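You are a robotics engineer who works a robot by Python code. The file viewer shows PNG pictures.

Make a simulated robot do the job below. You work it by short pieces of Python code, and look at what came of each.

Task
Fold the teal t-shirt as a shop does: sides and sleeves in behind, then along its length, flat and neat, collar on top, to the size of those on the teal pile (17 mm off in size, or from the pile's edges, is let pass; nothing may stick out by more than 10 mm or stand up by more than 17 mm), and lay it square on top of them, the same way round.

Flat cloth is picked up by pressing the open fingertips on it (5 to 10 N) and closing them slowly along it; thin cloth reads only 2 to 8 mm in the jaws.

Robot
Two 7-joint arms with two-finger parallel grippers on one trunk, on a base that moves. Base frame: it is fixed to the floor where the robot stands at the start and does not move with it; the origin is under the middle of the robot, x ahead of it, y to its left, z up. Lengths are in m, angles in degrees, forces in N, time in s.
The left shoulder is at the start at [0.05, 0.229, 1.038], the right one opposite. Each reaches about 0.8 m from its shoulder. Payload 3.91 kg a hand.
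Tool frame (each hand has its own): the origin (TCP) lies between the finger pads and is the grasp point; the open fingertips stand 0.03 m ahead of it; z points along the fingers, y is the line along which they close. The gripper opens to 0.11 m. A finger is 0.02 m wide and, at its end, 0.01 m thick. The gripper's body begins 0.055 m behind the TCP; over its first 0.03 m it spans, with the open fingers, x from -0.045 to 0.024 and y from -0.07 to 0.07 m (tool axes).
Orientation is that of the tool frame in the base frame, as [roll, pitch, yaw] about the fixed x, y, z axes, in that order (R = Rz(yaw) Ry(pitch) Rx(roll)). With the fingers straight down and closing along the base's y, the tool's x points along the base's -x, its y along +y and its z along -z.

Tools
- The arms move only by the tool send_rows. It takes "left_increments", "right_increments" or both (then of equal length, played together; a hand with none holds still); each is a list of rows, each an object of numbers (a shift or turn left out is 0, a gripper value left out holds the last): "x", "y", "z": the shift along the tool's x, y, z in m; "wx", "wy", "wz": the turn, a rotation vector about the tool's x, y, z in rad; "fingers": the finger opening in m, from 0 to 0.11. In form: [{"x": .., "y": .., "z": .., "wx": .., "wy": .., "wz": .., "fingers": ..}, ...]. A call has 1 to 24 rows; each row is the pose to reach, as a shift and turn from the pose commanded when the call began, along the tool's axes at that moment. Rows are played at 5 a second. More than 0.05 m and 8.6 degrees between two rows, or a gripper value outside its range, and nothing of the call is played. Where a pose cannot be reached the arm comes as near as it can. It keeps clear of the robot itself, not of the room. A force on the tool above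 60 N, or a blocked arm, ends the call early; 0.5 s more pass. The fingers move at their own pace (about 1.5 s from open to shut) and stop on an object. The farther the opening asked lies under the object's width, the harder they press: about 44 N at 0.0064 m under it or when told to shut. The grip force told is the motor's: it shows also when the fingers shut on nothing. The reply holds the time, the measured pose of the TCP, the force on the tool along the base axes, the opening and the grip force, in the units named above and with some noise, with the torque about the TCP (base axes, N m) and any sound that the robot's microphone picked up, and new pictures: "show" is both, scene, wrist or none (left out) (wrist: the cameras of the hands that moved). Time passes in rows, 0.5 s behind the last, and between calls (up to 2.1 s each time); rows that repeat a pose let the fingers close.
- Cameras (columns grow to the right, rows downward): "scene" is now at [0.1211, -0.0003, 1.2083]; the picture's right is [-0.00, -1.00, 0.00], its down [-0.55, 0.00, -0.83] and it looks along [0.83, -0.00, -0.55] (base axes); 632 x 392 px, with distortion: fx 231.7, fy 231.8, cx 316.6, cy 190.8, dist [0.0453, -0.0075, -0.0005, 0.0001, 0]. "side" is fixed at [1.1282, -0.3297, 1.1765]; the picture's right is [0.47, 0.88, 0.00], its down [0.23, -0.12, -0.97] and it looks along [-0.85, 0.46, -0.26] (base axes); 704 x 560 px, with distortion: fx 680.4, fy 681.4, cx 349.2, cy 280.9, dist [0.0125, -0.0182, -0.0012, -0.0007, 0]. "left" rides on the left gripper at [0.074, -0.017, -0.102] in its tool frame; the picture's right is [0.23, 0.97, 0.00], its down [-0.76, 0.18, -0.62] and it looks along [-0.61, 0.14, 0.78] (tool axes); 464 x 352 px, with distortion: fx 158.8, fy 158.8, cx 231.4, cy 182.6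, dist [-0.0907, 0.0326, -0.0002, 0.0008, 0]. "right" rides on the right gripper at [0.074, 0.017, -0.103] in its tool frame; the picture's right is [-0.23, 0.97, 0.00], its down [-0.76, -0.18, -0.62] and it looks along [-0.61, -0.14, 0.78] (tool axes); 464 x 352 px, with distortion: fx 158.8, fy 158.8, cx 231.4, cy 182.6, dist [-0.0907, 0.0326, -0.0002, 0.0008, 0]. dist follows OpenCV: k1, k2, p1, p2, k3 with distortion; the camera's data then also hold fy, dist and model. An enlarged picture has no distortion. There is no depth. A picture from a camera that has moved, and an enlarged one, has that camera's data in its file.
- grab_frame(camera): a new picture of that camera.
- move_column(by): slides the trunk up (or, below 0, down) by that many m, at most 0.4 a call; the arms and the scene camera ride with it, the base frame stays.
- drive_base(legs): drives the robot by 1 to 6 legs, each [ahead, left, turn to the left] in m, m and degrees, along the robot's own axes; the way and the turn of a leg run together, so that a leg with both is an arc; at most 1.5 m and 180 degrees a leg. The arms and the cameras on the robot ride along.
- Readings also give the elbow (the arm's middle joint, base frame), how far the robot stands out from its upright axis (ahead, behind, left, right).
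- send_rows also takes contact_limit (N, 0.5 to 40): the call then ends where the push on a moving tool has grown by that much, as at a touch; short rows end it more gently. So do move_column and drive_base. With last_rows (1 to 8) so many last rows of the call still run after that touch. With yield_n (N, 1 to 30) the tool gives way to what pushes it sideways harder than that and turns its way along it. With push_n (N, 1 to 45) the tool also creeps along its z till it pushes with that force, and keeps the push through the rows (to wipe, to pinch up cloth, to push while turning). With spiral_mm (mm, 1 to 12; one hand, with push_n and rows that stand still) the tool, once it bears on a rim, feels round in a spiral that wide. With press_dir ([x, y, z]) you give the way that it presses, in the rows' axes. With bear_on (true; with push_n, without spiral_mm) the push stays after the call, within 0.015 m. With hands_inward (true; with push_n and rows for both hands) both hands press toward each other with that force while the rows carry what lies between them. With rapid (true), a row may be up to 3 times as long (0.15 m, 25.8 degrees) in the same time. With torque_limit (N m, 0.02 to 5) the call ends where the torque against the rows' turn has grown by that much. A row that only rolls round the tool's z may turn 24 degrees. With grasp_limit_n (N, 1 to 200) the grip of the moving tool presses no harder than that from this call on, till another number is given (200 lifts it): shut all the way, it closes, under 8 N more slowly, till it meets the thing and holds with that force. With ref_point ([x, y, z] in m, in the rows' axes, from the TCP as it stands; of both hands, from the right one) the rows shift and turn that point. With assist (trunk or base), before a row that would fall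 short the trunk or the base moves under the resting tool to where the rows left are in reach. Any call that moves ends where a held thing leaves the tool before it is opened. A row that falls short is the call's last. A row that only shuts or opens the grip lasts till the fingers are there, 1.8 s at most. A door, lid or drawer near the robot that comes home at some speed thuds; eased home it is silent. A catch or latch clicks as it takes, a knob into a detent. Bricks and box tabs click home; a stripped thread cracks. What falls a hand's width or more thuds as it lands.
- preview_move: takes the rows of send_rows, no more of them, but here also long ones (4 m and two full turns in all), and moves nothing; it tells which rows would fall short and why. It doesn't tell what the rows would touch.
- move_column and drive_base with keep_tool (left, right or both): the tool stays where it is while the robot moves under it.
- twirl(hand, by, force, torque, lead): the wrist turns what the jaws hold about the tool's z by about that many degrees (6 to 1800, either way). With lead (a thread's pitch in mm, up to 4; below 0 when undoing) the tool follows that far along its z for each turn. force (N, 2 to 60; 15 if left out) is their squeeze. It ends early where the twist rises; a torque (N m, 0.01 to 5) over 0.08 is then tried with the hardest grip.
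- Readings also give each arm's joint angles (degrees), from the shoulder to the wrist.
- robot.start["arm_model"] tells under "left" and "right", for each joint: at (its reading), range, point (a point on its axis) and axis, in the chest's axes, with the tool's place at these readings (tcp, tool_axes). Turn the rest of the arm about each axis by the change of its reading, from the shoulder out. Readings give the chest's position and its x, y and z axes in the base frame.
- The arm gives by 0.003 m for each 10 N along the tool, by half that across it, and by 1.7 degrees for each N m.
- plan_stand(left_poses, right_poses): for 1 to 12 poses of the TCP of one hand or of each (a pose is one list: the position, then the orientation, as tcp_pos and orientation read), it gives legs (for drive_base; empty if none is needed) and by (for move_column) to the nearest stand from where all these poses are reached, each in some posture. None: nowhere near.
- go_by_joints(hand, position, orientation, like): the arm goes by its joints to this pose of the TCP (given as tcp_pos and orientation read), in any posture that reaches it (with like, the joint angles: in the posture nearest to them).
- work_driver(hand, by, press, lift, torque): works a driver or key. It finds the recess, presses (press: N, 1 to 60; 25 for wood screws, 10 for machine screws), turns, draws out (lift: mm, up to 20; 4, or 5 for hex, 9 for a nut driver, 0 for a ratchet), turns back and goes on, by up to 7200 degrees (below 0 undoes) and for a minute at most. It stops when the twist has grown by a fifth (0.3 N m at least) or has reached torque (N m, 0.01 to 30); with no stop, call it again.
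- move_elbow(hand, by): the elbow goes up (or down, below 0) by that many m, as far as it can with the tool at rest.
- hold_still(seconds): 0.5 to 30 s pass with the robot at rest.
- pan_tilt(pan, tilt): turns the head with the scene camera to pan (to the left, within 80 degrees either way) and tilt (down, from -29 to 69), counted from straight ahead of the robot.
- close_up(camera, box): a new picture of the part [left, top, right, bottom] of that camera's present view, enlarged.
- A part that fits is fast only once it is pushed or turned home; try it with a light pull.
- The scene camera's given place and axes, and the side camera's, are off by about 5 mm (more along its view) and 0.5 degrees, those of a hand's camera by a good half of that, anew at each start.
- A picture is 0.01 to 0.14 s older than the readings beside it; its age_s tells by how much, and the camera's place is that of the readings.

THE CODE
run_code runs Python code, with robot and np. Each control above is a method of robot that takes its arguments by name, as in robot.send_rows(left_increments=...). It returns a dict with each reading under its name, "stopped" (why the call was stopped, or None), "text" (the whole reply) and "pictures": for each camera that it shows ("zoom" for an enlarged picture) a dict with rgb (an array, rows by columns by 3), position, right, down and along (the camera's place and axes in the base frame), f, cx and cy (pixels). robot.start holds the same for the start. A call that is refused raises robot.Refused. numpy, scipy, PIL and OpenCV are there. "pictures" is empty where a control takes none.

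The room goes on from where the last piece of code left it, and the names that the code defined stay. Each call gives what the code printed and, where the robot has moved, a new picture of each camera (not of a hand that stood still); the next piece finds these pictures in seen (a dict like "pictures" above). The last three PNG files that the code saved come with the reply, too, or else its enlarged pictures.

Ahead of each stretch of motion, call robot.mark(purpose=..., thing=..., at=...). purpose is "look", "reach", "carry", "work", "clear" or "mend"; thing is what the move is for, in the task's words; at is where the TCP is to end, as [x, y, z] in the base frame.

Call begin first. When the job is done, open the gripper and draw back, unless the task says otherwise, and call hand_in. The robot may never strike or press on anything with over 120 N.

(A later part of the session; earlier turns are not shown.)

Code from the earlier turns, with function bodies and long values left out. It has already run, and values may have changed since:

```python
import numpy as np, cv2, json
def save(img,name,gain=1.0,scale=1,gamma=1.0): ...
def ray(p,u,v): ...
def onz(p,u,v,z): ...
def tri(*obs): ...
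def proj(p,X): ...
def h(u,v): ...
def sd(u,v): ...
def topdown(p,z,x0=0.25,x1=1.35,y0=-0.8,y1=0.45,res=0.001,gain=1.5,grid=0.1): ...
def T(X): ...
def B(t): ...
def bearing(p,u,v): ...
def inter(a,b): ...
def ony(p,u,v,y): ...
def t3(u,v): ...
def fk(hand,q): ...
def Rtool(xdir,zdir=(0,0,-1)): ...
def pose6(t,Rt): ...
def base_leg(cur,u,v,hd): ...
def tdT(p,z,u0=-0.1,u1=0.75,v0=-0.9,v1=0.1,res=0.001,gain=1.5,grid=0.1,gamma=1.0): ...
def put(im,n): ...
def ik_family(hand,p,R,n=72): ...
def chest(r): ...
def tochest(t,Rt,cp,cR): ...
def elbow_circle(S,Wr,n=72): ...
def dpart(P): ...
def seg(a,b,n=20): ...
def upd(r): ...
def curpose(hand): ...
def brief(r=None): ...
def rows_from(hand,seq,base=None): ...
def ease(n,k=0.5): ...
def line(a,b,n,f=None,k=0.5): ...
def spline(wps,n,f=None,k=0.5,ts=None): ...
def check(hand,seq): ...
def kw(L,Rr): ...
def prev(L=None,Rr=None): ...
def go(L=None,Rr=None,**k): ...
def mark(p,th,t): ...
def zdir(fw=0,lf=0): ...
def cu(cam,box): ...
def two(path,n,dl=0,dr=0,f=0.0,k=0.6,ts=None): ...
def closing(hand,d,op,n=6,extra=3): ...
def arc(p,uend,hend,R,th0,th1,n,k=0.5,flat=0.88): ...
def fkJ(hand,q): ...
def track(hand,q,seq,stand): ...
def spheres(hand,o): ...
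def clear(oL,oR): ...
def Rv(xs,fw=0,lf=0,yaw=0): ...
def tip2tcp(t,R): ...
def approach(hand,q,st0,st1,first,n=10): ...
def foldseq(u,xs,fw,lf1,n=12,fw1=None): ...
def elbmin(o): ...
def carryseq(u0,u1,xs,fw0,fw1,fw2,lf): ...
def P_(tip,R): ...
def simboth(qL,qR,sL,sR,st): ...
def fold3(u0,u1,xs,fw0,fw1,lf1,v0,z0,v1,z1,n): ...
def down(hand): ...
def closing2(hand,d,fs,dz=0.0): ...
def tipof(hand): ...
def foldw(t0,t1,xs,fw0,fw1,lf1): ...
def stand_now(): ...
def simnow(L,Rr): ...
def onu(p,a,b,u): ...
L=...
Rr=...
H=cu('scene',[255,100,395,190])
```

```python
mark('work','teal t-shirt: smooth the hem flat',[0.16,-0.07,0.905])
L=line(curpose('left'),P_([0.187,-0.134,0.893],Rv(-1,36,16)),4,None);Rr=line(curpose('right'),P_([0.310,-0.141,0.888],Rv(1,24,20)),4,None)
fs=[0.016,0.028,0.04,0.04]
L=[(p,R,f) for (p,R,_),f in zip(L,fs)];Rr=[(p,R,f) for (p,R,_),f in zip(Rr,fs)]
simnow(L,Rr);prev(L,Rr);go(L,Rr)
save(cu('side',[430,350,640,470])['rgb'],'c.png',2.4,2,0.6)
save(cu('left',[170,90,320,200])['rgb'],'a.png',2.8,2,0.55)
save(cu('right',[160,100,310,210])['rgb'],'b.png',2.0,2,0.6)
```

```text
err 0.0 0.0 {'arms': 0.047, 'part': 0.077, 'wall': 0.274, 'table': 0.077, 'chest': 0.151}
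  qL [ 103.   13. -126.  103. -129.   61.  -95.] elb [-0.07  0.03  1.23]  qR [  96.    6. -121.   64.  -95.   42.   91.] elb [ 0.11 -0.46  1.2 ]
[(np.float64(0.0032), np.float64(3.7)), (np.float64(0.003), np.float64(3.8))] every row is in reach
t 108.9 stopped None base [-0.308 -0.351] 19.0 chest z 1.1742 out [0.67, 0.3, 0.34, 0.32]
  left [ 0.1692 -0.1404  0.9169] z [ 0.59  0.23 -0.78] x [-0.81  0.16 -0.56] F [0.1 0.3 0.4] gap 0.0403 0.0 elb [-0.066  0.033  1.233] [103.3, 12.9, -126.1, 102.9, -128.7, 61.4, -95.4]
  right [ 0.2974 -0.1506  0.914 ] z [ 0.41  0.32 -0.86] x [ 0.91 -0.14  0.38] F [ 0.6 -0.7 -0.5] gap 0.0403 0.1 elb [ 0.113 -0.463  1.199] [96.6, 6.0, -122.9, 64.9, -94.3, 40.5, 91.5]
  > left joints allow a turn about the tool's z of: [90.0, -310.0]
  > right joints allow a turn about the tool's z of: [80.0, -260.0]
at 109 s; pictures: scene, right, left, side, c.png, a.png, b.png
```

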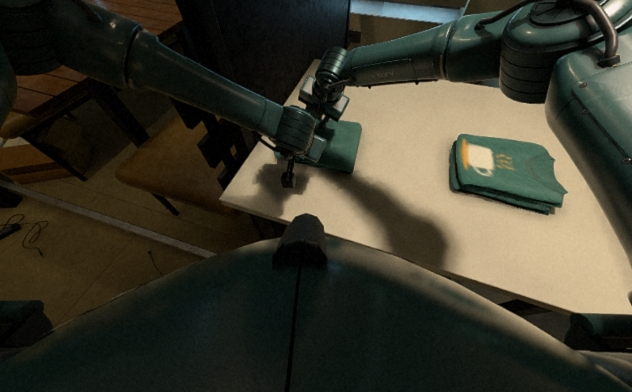

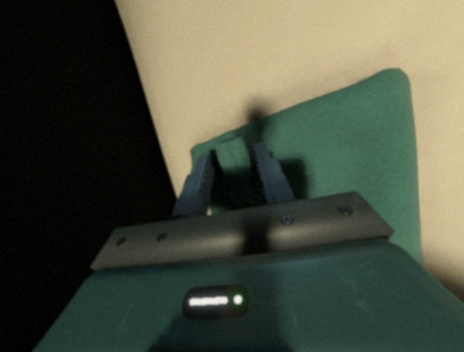

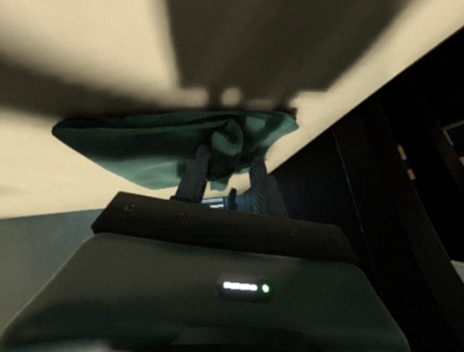

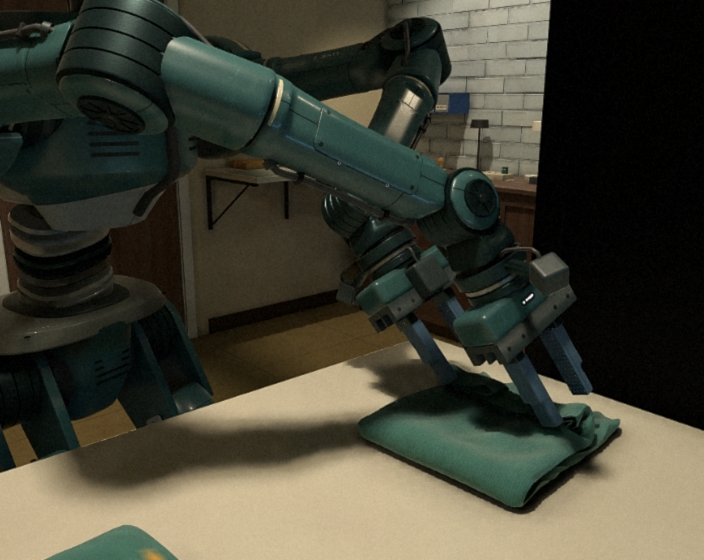

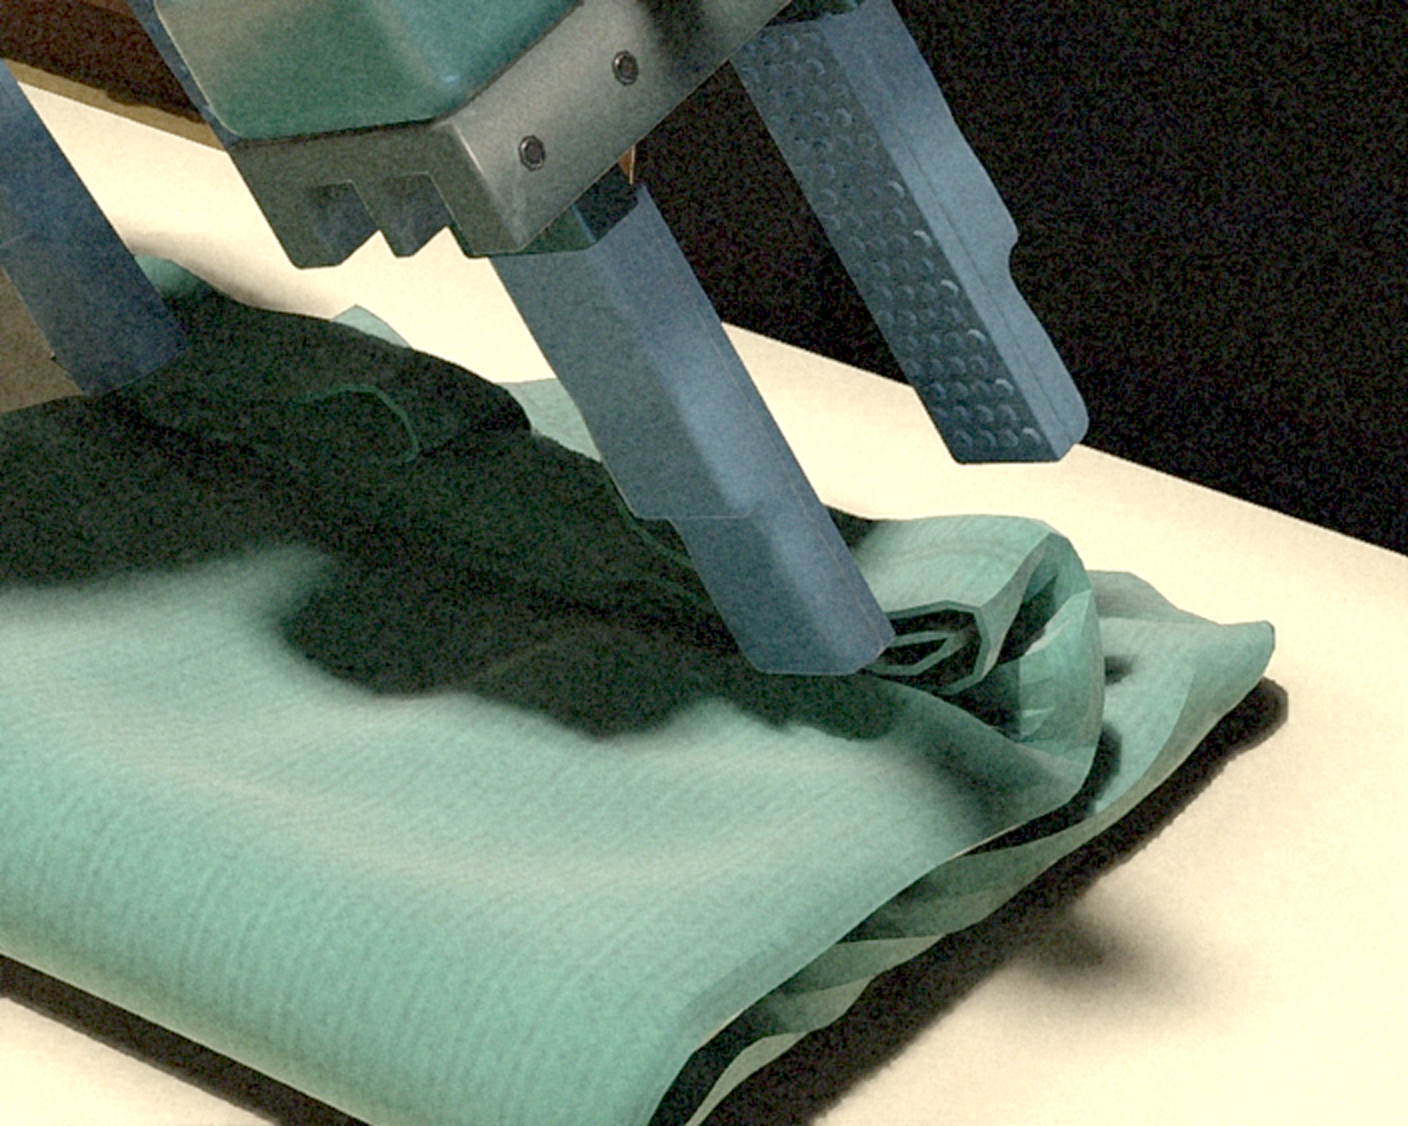

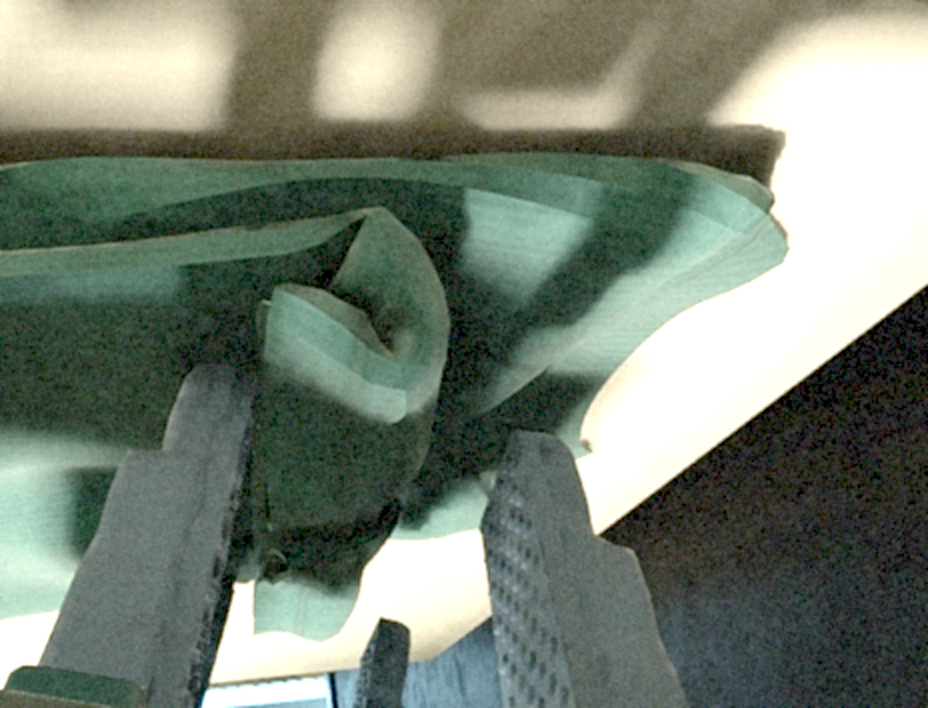

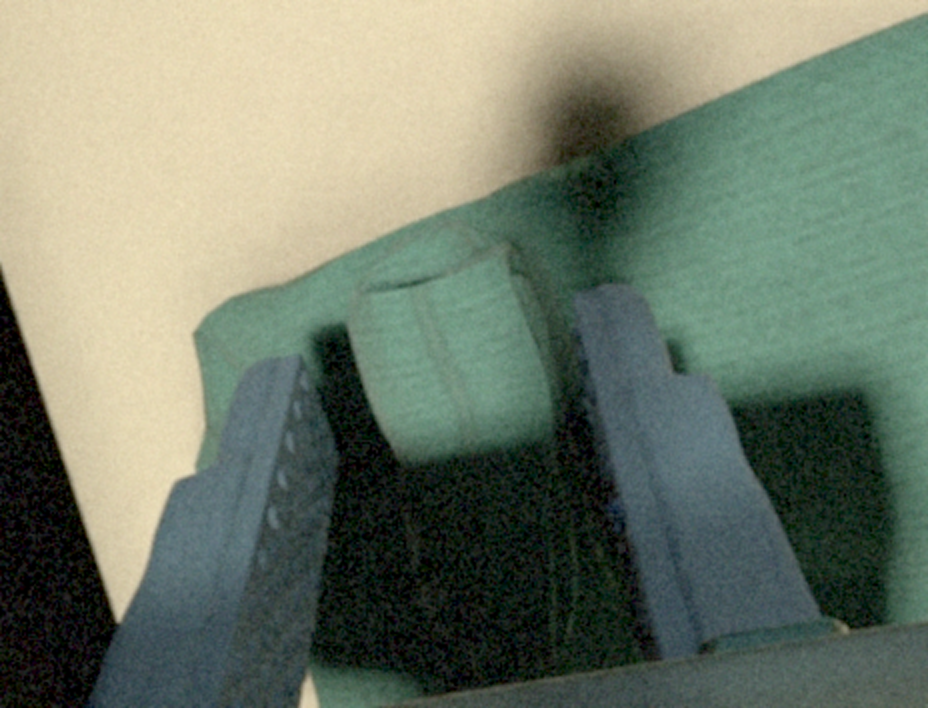

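```python
def low_corner(p,R,op):
    C=np.array([p+R@[x,y,0.03] for x in (-0.01,0.01) for y in (-op/2-0.01,-op/2,op/2,op/2+0.01)]);return C[C[:,2].argmin()]
def by_corner(c,R,op):
    return (np.array(c,float)-low_corner(np.zeros(3),R,op),R)
cL=low_corner(*curpose('left'),0.04);cR_=low_corner(*curpose('right'),0.04);print(cL,cR_)
L=spline([curpose('left'),by_corner([cL[0]-0.001,-0.14,cL[2]-0.002],Rv(-1,36,20),0.04),by_corner([cL[0]-0.003,-0.11,cL[2]-0.004],Rv(-1,36,25),0.04)],8,0.04,k=0.2)
Rr=spline([curpose('right'),by_corner([cR_[0]-0.001,-0.145,cR_[2]-0.002],Rv(1,25,23),0.04),by_corner([cR_[0]-0.003,-0.115,cR_[2]-0.004],Rv(1,26,27),0.04)],8,0.04,k=0.2)
simnow(L,Rr);prev(L,Rr);go(L,Rr)
save(cu('side',[430,350,640,470])['rgb'],'c.png',2.4,2,0.6)
save(cu('left',[170,90,320,200])['rgb'],'a.png',2.8,2,0.55)
save(cu('right',[160,100,310,210])['rgb'],'b.png',2.0,2,0.6)
```

```text
[ 0.17889037 -0.16079415  0.87960147] [ 0.30050364 -0.16779976  0.87406556]
err 0.0 0.0 {'arms': 0.04, 'part': 0.064, 'wall': 0.275, 'table': 0.071, 'chest': 0.154}
  qL [ 102.   17. -127.  104. -133.   67. -101.] elb [-0.08  0.05  1.22]  qR [  94.    0. -122.   59.  -98.   35.   97.] elb [ 0.1  -0.43  1.18]
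[(np.float64(0.0062), np.float64(1.3)), (np.float64(0.0067), np.float64(1.0))] every row is in reach
t 111.0 stopped None base [-0.308 -0.351] 19.0 chest z 1.1739 out [0.68, 0.3, 0.36, 0.3]
  left [ 0.1662 -0.0953  0.9156] z [ 0.59  0.34 -0.73] x [-0.8   0.25 -0.54] F [0.2 0.3 0.6] gap 0.0403 0.1 elb [-0.075  0.048  1.231] [103.2, 16.0, -128.5, 104.0, -132.9, 65.8, -99.9]
  right [ 0.2941 -0.1022  0.9113] z [ 0.44  0.41 -0.8 ] x [ 0.9  -0.2   0.39] F [ 0.5 -0.8 -0.4] gap 0.0403 0.1 elb [ 0.104 -0.435  1.182] [93.4, 0.5, -121.8, 58.4, -98.0, 35.5, 96.9]
  > left joints allow a turn about the tool's z of: [80.0, -150.0]
  > right joints allow a turn about the tool's z of: [80.0, -270.0]
at 111 s; pictures: scene, right, left, side, c.png, a.png, b.png
```

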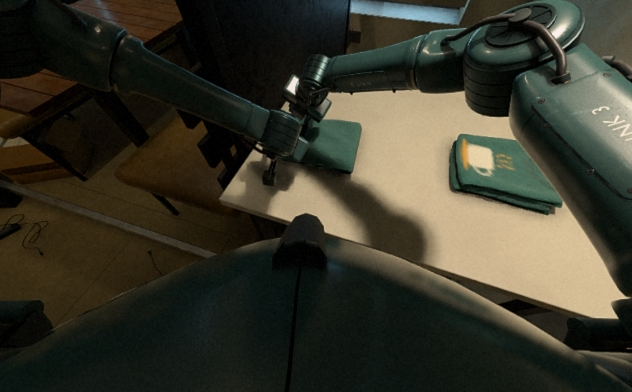

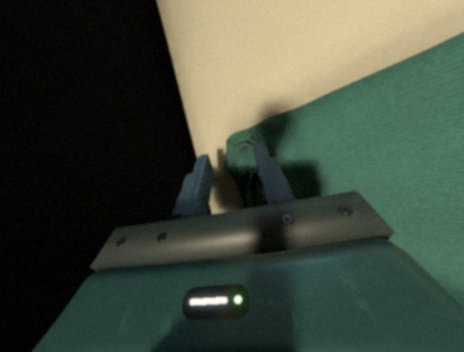

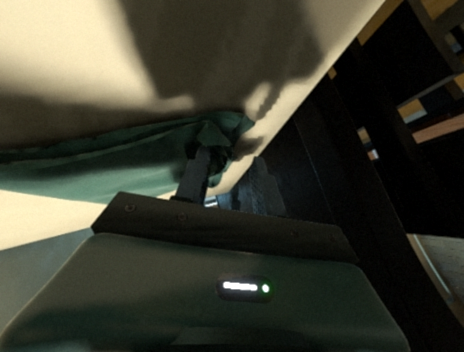

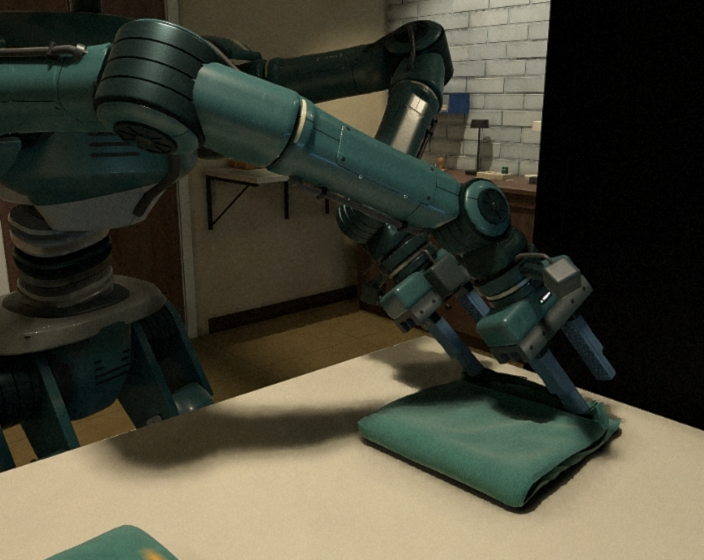

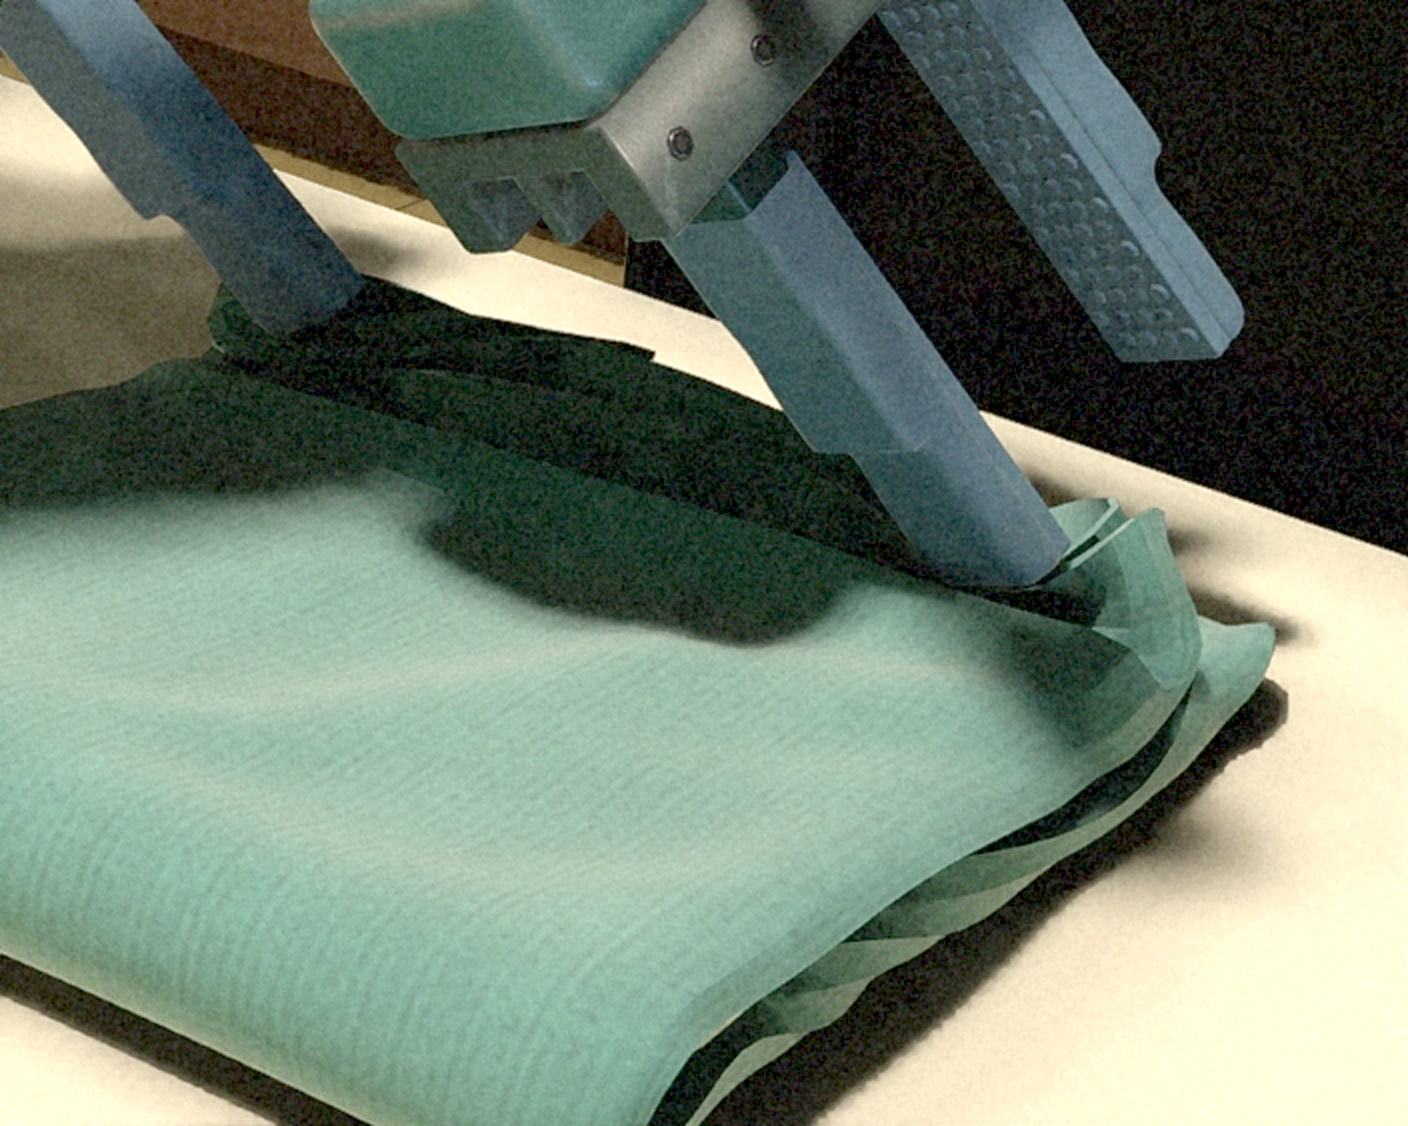

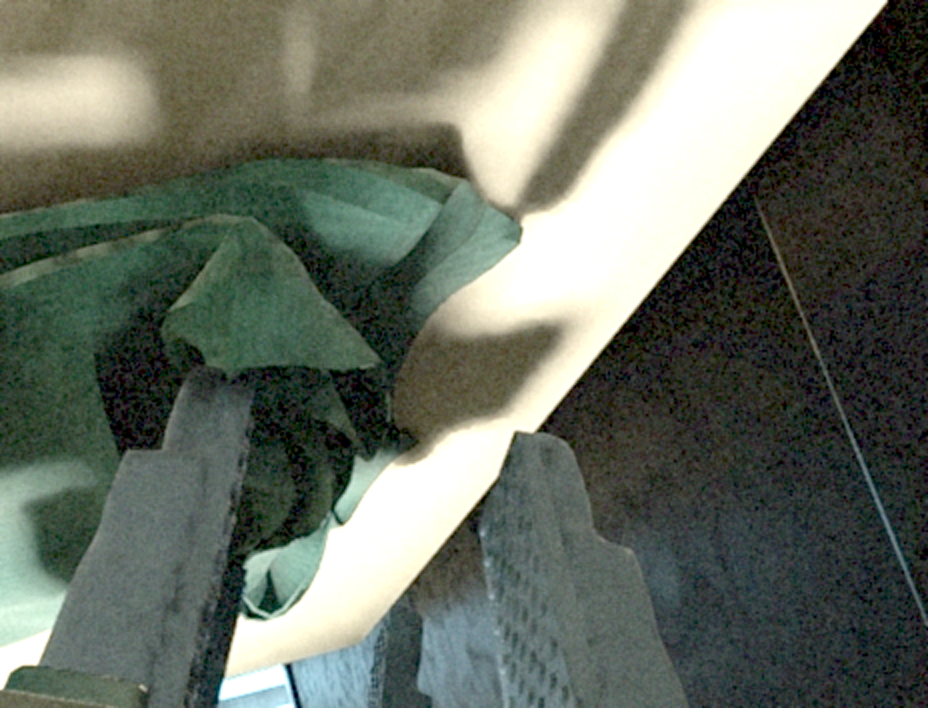

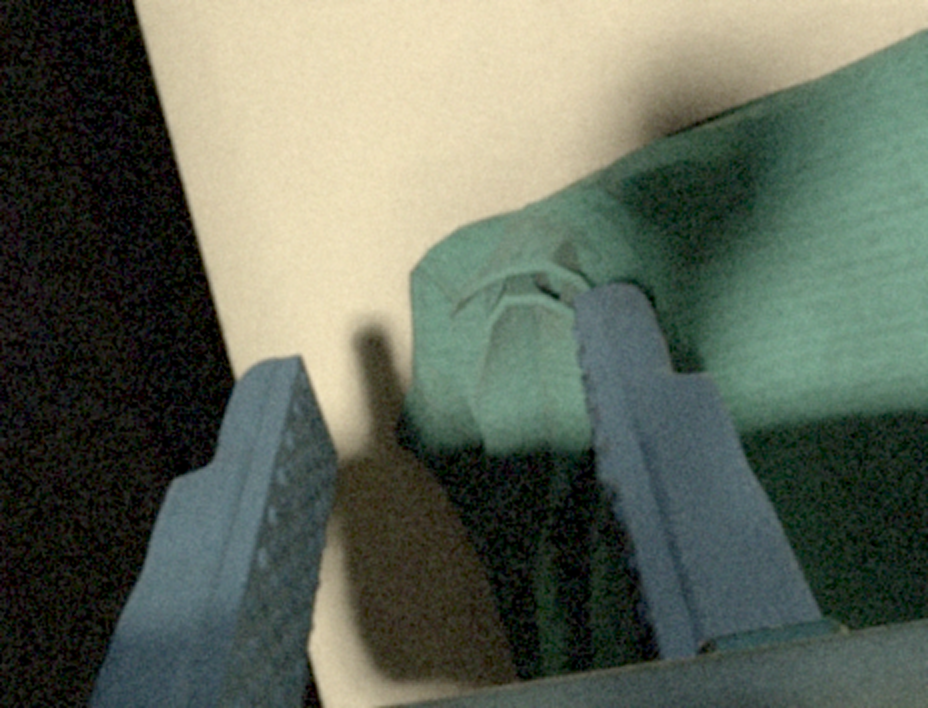

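```python
cL=low_corner(*curpose('left'),0.04);cR_=low_corner(*curpose('right'),0.04);print(cL,cR_)
RLe=Rv(-1,36,30);RRe=Rv(1,28,31)
L=spline([curpose('left'),by_corner([cL[0]-0.002,-0.085,cL[2]-0.003],Rv(-1,36,28),0.034),by_corner([cL[0]-0.003,-0.062,cL[2]-0.004],RLe,0.034)],8,0.034,k=0.2)
Rr=spline([curpose('right'),by_corner([cR_[0]+0.001,-0.09,cR_[2]-0.002],Rv(1,27,29),0.034),by_corner([cR_[0]+0.001,-0.067,cR_[2]-0.003],RRe,0.034)],8,0.034,k=0.2)
eL,eR=L[-1][0],Rr[-1][0]
L+=spline([(eL,RLe),(eL+[0,-0.002,0.03],RLe),P_([0.175,-0.13,0.975],Rv(-1,34,18))],9,0.034,k=0.5)
Rr+=spline([(eR,RRe),(eR+[0,-0.002,0.03],RRe),P_([0.305,-0.14,0.972],Rv(1,22,18))],9,0.034,k=0.5)
simnow(L,Rr);prev(L,Rr);go(L,Rr)
save(cu('side',[430,350,640,470])['rgb'],'c.png',2.4,2,0.6)
save(cu('left',[60,20,360,200])['rgb'],'a.png',2.4,2,0.55)
save(cu('right',[130,70,380,230])['rgb'],'b.png',2.0,2,0.6)
```

```text
[ 0.17593896 -0.10988143  0.87570415] [ 0.29826304 -0.1146807   0.86974118]
err 0.001 0.001 {'arms': 0.037, 'part': 0.032, 'wall': 0.272, 'table': 0.064, 'chest': 0.138}
  qL [ 109.   18. -116.  108. -118.   71. -106.] elb [-0.09  0.05  1.26]  qR [ 104.    7. -116.   66.  -86.   52.   83.] elb [ 0.11 -0.47  1.24]
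[(np.float64(0.0191), np.float64(2.3)), (np.float64(0.02), np.float64(2.6))] every row is in reach
t 115.2 stopped None base [-0.308 -0.351] 19.0 chest z 1.1745 out [0.66, 0.3, 0.37, 0.32]
  left [ 0.1587 -0.1387  0.9981] z [ 0.56  0.26 -0.79] x [-0.83  0.17 -0.53] F [0.  0.  0.9] gap 0.0343 0.0 elb [-0.086  0.051  1.265] [109.2, 17.8, -116.1, 107.3, -117.9, 70.6, -106.3]
  right [ 0.2936 -0.1488  0.9982] z [ 0.38  0.28 -0.88] x [ 0.93 -0.11  0.36] F [ 0.7 -0.5 -0.4] gap 0.0343 0.0 elb [ 0.108 -0.471  1.241] [104.1, 7.1, -117.0, 65.6, -85.5, 51.8, 83.1]
  > left joints allow a turn about the tool's z of: [70.0, -320.0]
  > right joints allow a turn about the tool's z of: [90.0, -250.0]
at 115 s; pictures: scene, right, left, side, c.png, a.png, b.png
```

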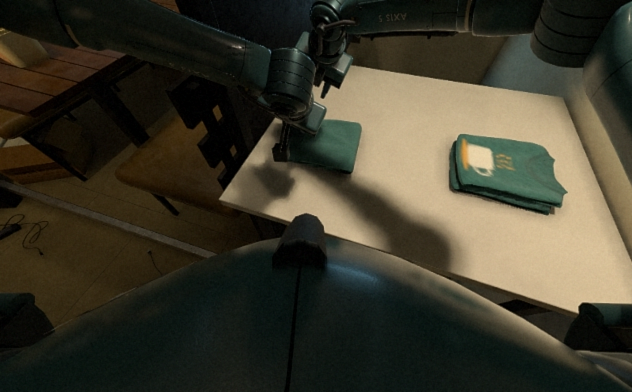

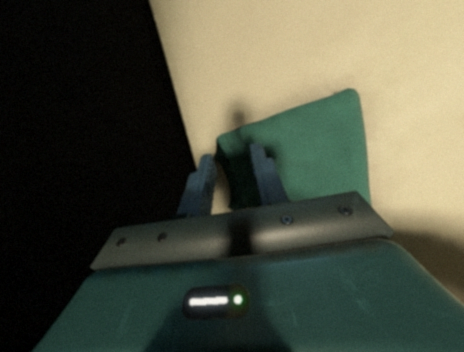

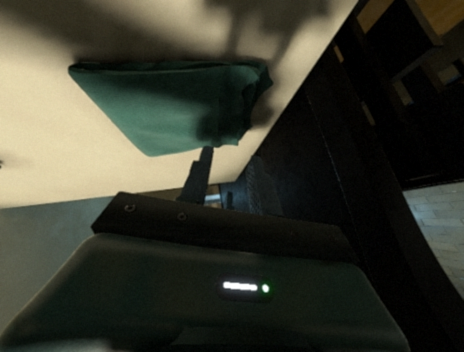

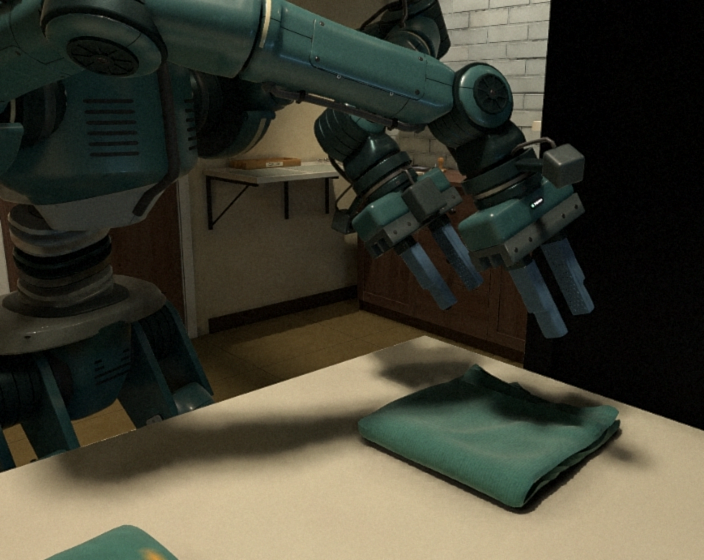

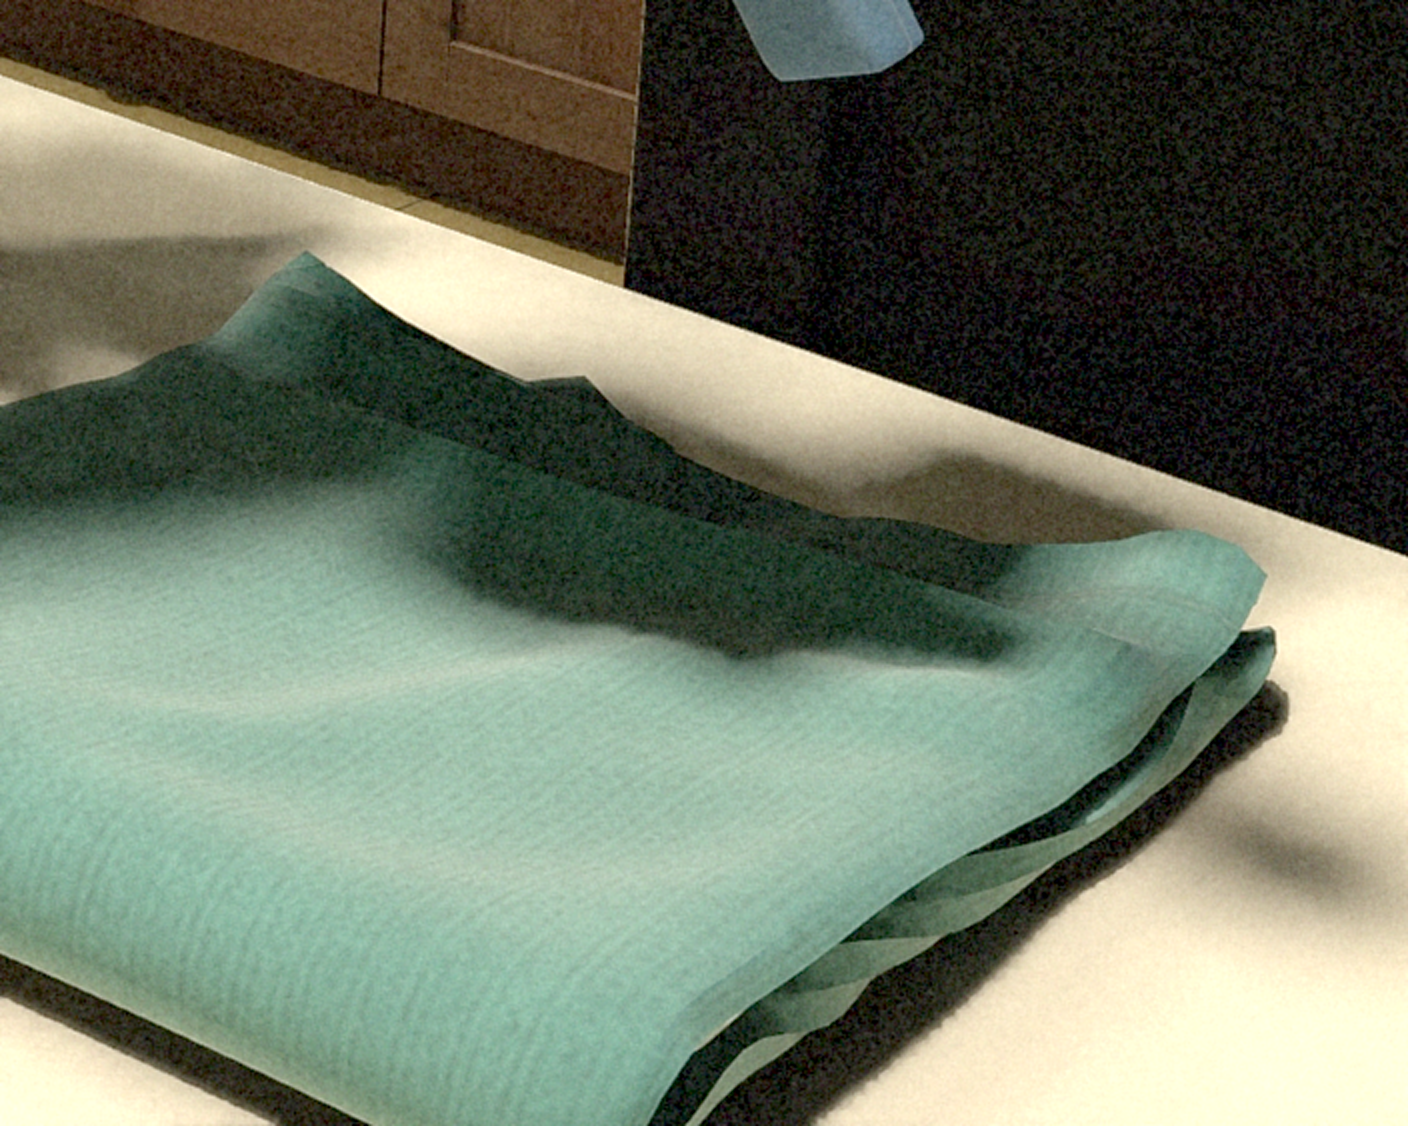

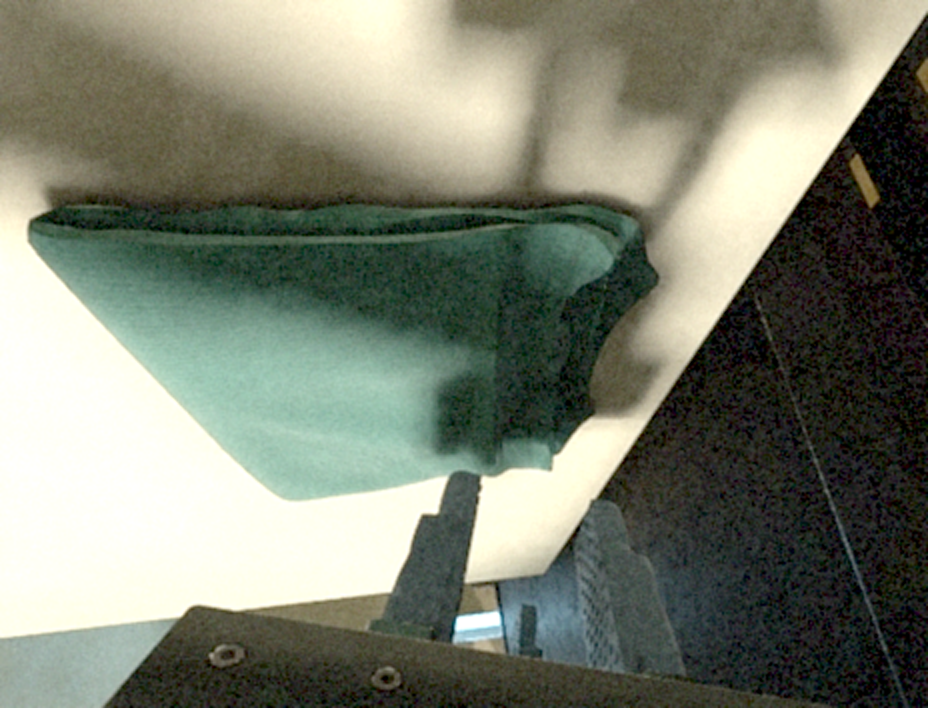

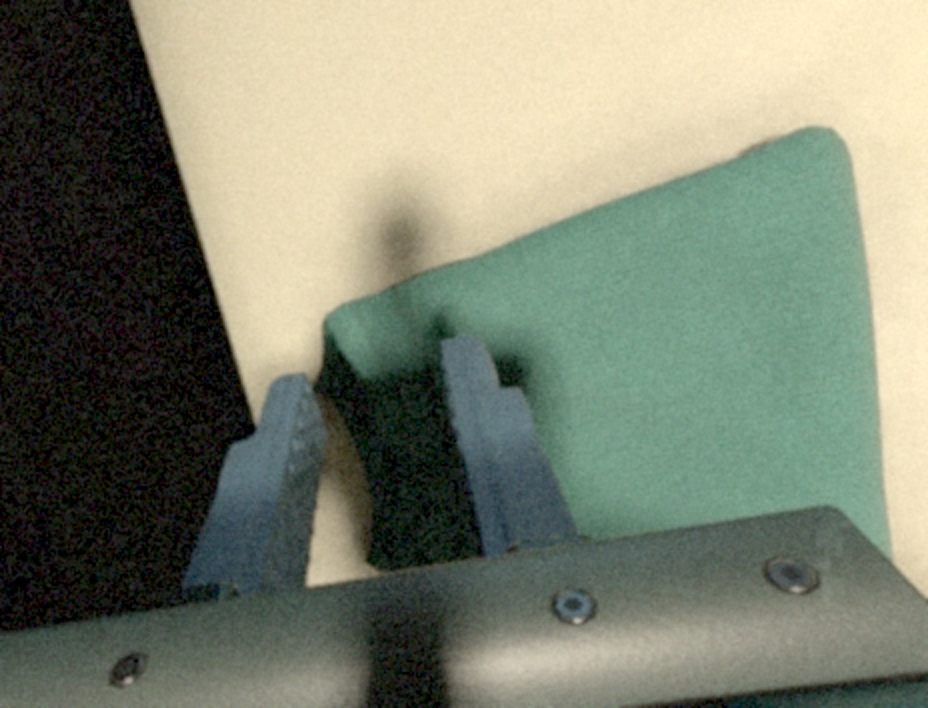

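```python
H=cu('scene',[270,100,390,190]);put(tdT(H,0.868,0.1,0.42,-0.35,0.0,0.0004,1.8,0.02),'a.png')
qLg=[100,15,-120,75,-80,60,50];qRg=[100,0,-120,90,-110,60,-80]
def settle(hand,q,pose,st):
    o,e=track(hand,q,[pose]*8,st);return o[-1][0],e[-1]
print('pick-up')
for hd in (0,-8,-16):
  for vr in (-0.33,-0.36,-0.39):
    st=(-0.305,vr,hd,1.174)
    sL=[P_([0.315,-0.255,0.86],Rv(1,12,0,4)),P_([0.32,-0.27,0.98],Rv(1,12,-10,4)),P_([0.33,-0.33,1.10],Rv(1,15,-25,4))]
    sR=[P_([0.192,-0.265,0.86],Rv(-1,28,0,4)),P_([0.197,-0.28,0.98],Rv(-1,28,-10,4)),P_([0.207,-0.34,1.10],Rv(-1,30,-25,4))]
    ql,_=settle('left',qLg,sL[0],st);qr,_=settle('right',qRg,sR[0],st)
    oL,eL=track('left',ql,spline(sL,8),st);oR,eR=track('right',qr,spline(sR,8),st)
    print(hd,vr,eL.max().round(3),eR.max().round(3),'j2min',round(min(o[0][1] for o in oR)),clear(oL,oR))
print('lay-down')
for tilt in (50,62):
 for hd in (-15,-25,-35):
  for vr in (-0.35,-0.39,-0.43):
    st=(-0.305,vr,hd,1.174)
    sL=[P_([0.366,-0.745,1.10],Rv(1,18,-tilt,3)),P_([0.36,-0.65,0.99],Rv(1,15,-tilt,3)),P_([0.353,-0.535,0.91],Rv(1,12,-tilt,3)),P_([0.353,-0.49,0.915],Rv(1,12,-tilt,3))]
    sR=[P_([0.243,-0.752,1.10],Rv(-1,32,-tilt,3)),P_([0.237,-0.657,0.99],Rv(-1,30,-tilt,3)),P_([0.23,-0.542,0.91],Rv(-1,28,-tilt,3)),P_([0.23,-0.497,0.915],Rv(-1,28,-tilt,3))]
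    ql,_=settle('left',qLg,sL[0],st);qr,_=settle('right',qRg,sR[0],st)
    oL,eL=track('left',ql,[sL[0]]+spline(sL,8),st);oR,eR=track('right',qr,[sR[0]]+spline(sR,8),st)
    print(tilt,hd,vr,eL.max().round(3),eR.max().round(3),'j2min',round(min(o[0][1] for o in oR)),elbmin(oL),elbmin(oR),clear(oL,oR))
```

```text
pick-up
0 -0.33 0.0 0.0 j2min -3 {'arms': 0.044, 'part': 0.048, 'wall': 0.232, 'table': 0.093, 'chest': 0.14}
0 -0.36 0.001 0.0 j2min -8 {'arms': 0.041, 'part': 0.056, 'wall': 0.22, 'table': 0.093, 'chest': 0.128}
0 -0.39 0.001 0.0 j2min -13 {'arms': 0.037, 'part': 0.066, 'wall': 0.199, 'table': 0.093, 'chest': 0.116}
-8 -0.33 0.001 0.0 j2min -11 {'arms': 0.056, 'part': 0.019, 'wall': 0.238, 'table': 0.093, 'chest': 0.119}
-8 -0.36 0.001 0.0 j2min -17 {'arms': 0.052, 'part': 0.029, 'wall': 0.219, 'table': 0.093, 'chest': 0.106}
-8 -0.39 0.001 0.0 j2min -22 {'arms': 0.048, 'part': 0.038, 'wall': 0.197, 'table': 0.093, 'chest': 0.092}
-16 -0.33 0.001 0.0 j2min -20 {'arms': 0.057, 'part': -0.007, 'wall': 0.243, 'table': 0.093, 'chest': 0.096}
-16 -0.36 0.001 0.016 j2min -22 {'arms': 0.056, 'part': 0.004, 'wall': 0.218, 'table': 0.093, 'chest': 0.093}
-16 -0.39 0.001 0.19 j2min 0 {'arms': 0.132, 'part': 0.016, 'wall': 0.086, 'table': 0.098, 'chest': 0.139}
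lay-down
50 -15 -0.35 0.133 0.0 j2min -12 (18, 47, 102) (74, 92, 122) {'arms': 0.05, 'part': 0.053, 'wall': 0.0, 'table': 0.058, 'chest': 0.12}
50 -15 -0.39 0.048 0.0 j2min -20 (12, 44, 96) (67, 92, 123) {'arms': 0.044, 'part': 0.06, 'wall': -0.015, 'table': 0.058, 'chest': 0.105}
50 -15 -0.43 0.002 0.0 j2min -21 (9, 48, 96) (59, 104, 124) {'arms': 0.04, 'part': 0.072, 'wall': -0.026, 'table': 0.059, 'chest': 0.096}
50 -25 -0.35 0.018 0.0 j2min -21 (8, 43, 104) (62, 93, 120) {'arms': 0.043, 'part': 0.046, 'wall': 0.032, 'table': 0.058, 'chest': 0.099}
50 -25 -0.39 0.0 0.021 j2min -21 (32, 41, 99) (60, 100, 122) {'arms': 0.055, 'part': 0.038, 'wall': 0.022, 'table': 0.059, 'chest': 0.094}
50 -25 -0.43 0.0 0.06 j2min -21 (49, 37, 102) (59, 99, 123) {'arms': 0.055, 'part': 0.051, 'wall': 0.008, 'table': 0.055, 'chest': 0.091}
50 -35 -0.35 0.0 0.051 j2min -21 (42, 37, 102) (58, 94, 119) {'arms': 0.055, 'part': 0.023, 'wall': 0.075, 'table': 0.061, 'chest': 0.092}
50 -35 -0.39 0.0 0.082 j2min -22 (56, 35, 105) (61, 95, 120) {'arms': 0.055, 'part': 0.031, 'wall': 0.055, 'table': 0.065, 'chest': 0.097}
50 -35 -0.43 0.0 0.122 j2min -22 (67, 34, 107) (63, 91, 120) {'arms': 0.056, 'part': 0.044, 'wall': 0.037, 'table': 0.065, 'chest': 0.094}
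62 -15 -0.35 0.063 0.0 j2min -16 (15, 33, 90) (67, 102, 118) {'arms': 0.048, 'part': 0.044, 'wall': 0.008, 'table': 0.037, 'chest': 0.113}
62 -15 -0.39 0.012 0.0 j2min -21 (15, 34, 93) (59, 105, 118) {'arms': 0.051, 'part': 0.053, 'wall': -0.008, 'table': 0.037, 'chest': 0.098}
62 -15 -0.43 0.0 0.026 j2min -21 (34, 33, 93) (56, 109, 118) {'arms': 0.055, 'part': 0.071, 'wall': -0.019, 'table': 0.037, 'chest': 0.09}
62 -25 -0.35 0.0 0.02 j2min -21 (25, 30, 93) (59, 103, 117) {'arms': 0.056, 'part': 0.014, 'wall': 0.042, 'table': 0.037, 'chest': 0.096}
62 -25 -0.39 0.0 0.052 j2min -22 (46, 26, 96) (59, 103, 118) {'arms': 0.055, 'part': 0.028, 'wall': 0.027, 'table': 0.039, 'chest': 0.095}
62 -25 -0.43 0.001 0.094 j2min -21 (58, 27, 98) (62, 102, 119) {'arms': 0.055, 'part': 0.046, 'wall': 0.015, 'table': 0.041, 'chest': 0.098}
62 -35 -0.35 0.0 0.081 j2min -21 (53, 22, 100) (60, 98, 116) {'arms': 0.055, 'part': 0.0, 'wall': 0.081, 'table': 0.041, 'chest': 0.098}
62 -35 -0.39 0.0 0.126 j2min -20 (64, 20, 103) (63, 97, 117) {'arms': 0.055, 'part': 0.015, 'wall': 0.066, 'table': 0.041, 'chest': 0.102}
62 -35 -0.43 0.0 0.157 j2min -21 (73, 22, 105) (66, 98, 119) {'arms': 0.056, 'part': 0.034, 'wall': 0.054, 'table': 0.041, 'chest': 0.098}
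at 115 s; pictures: a.png
```

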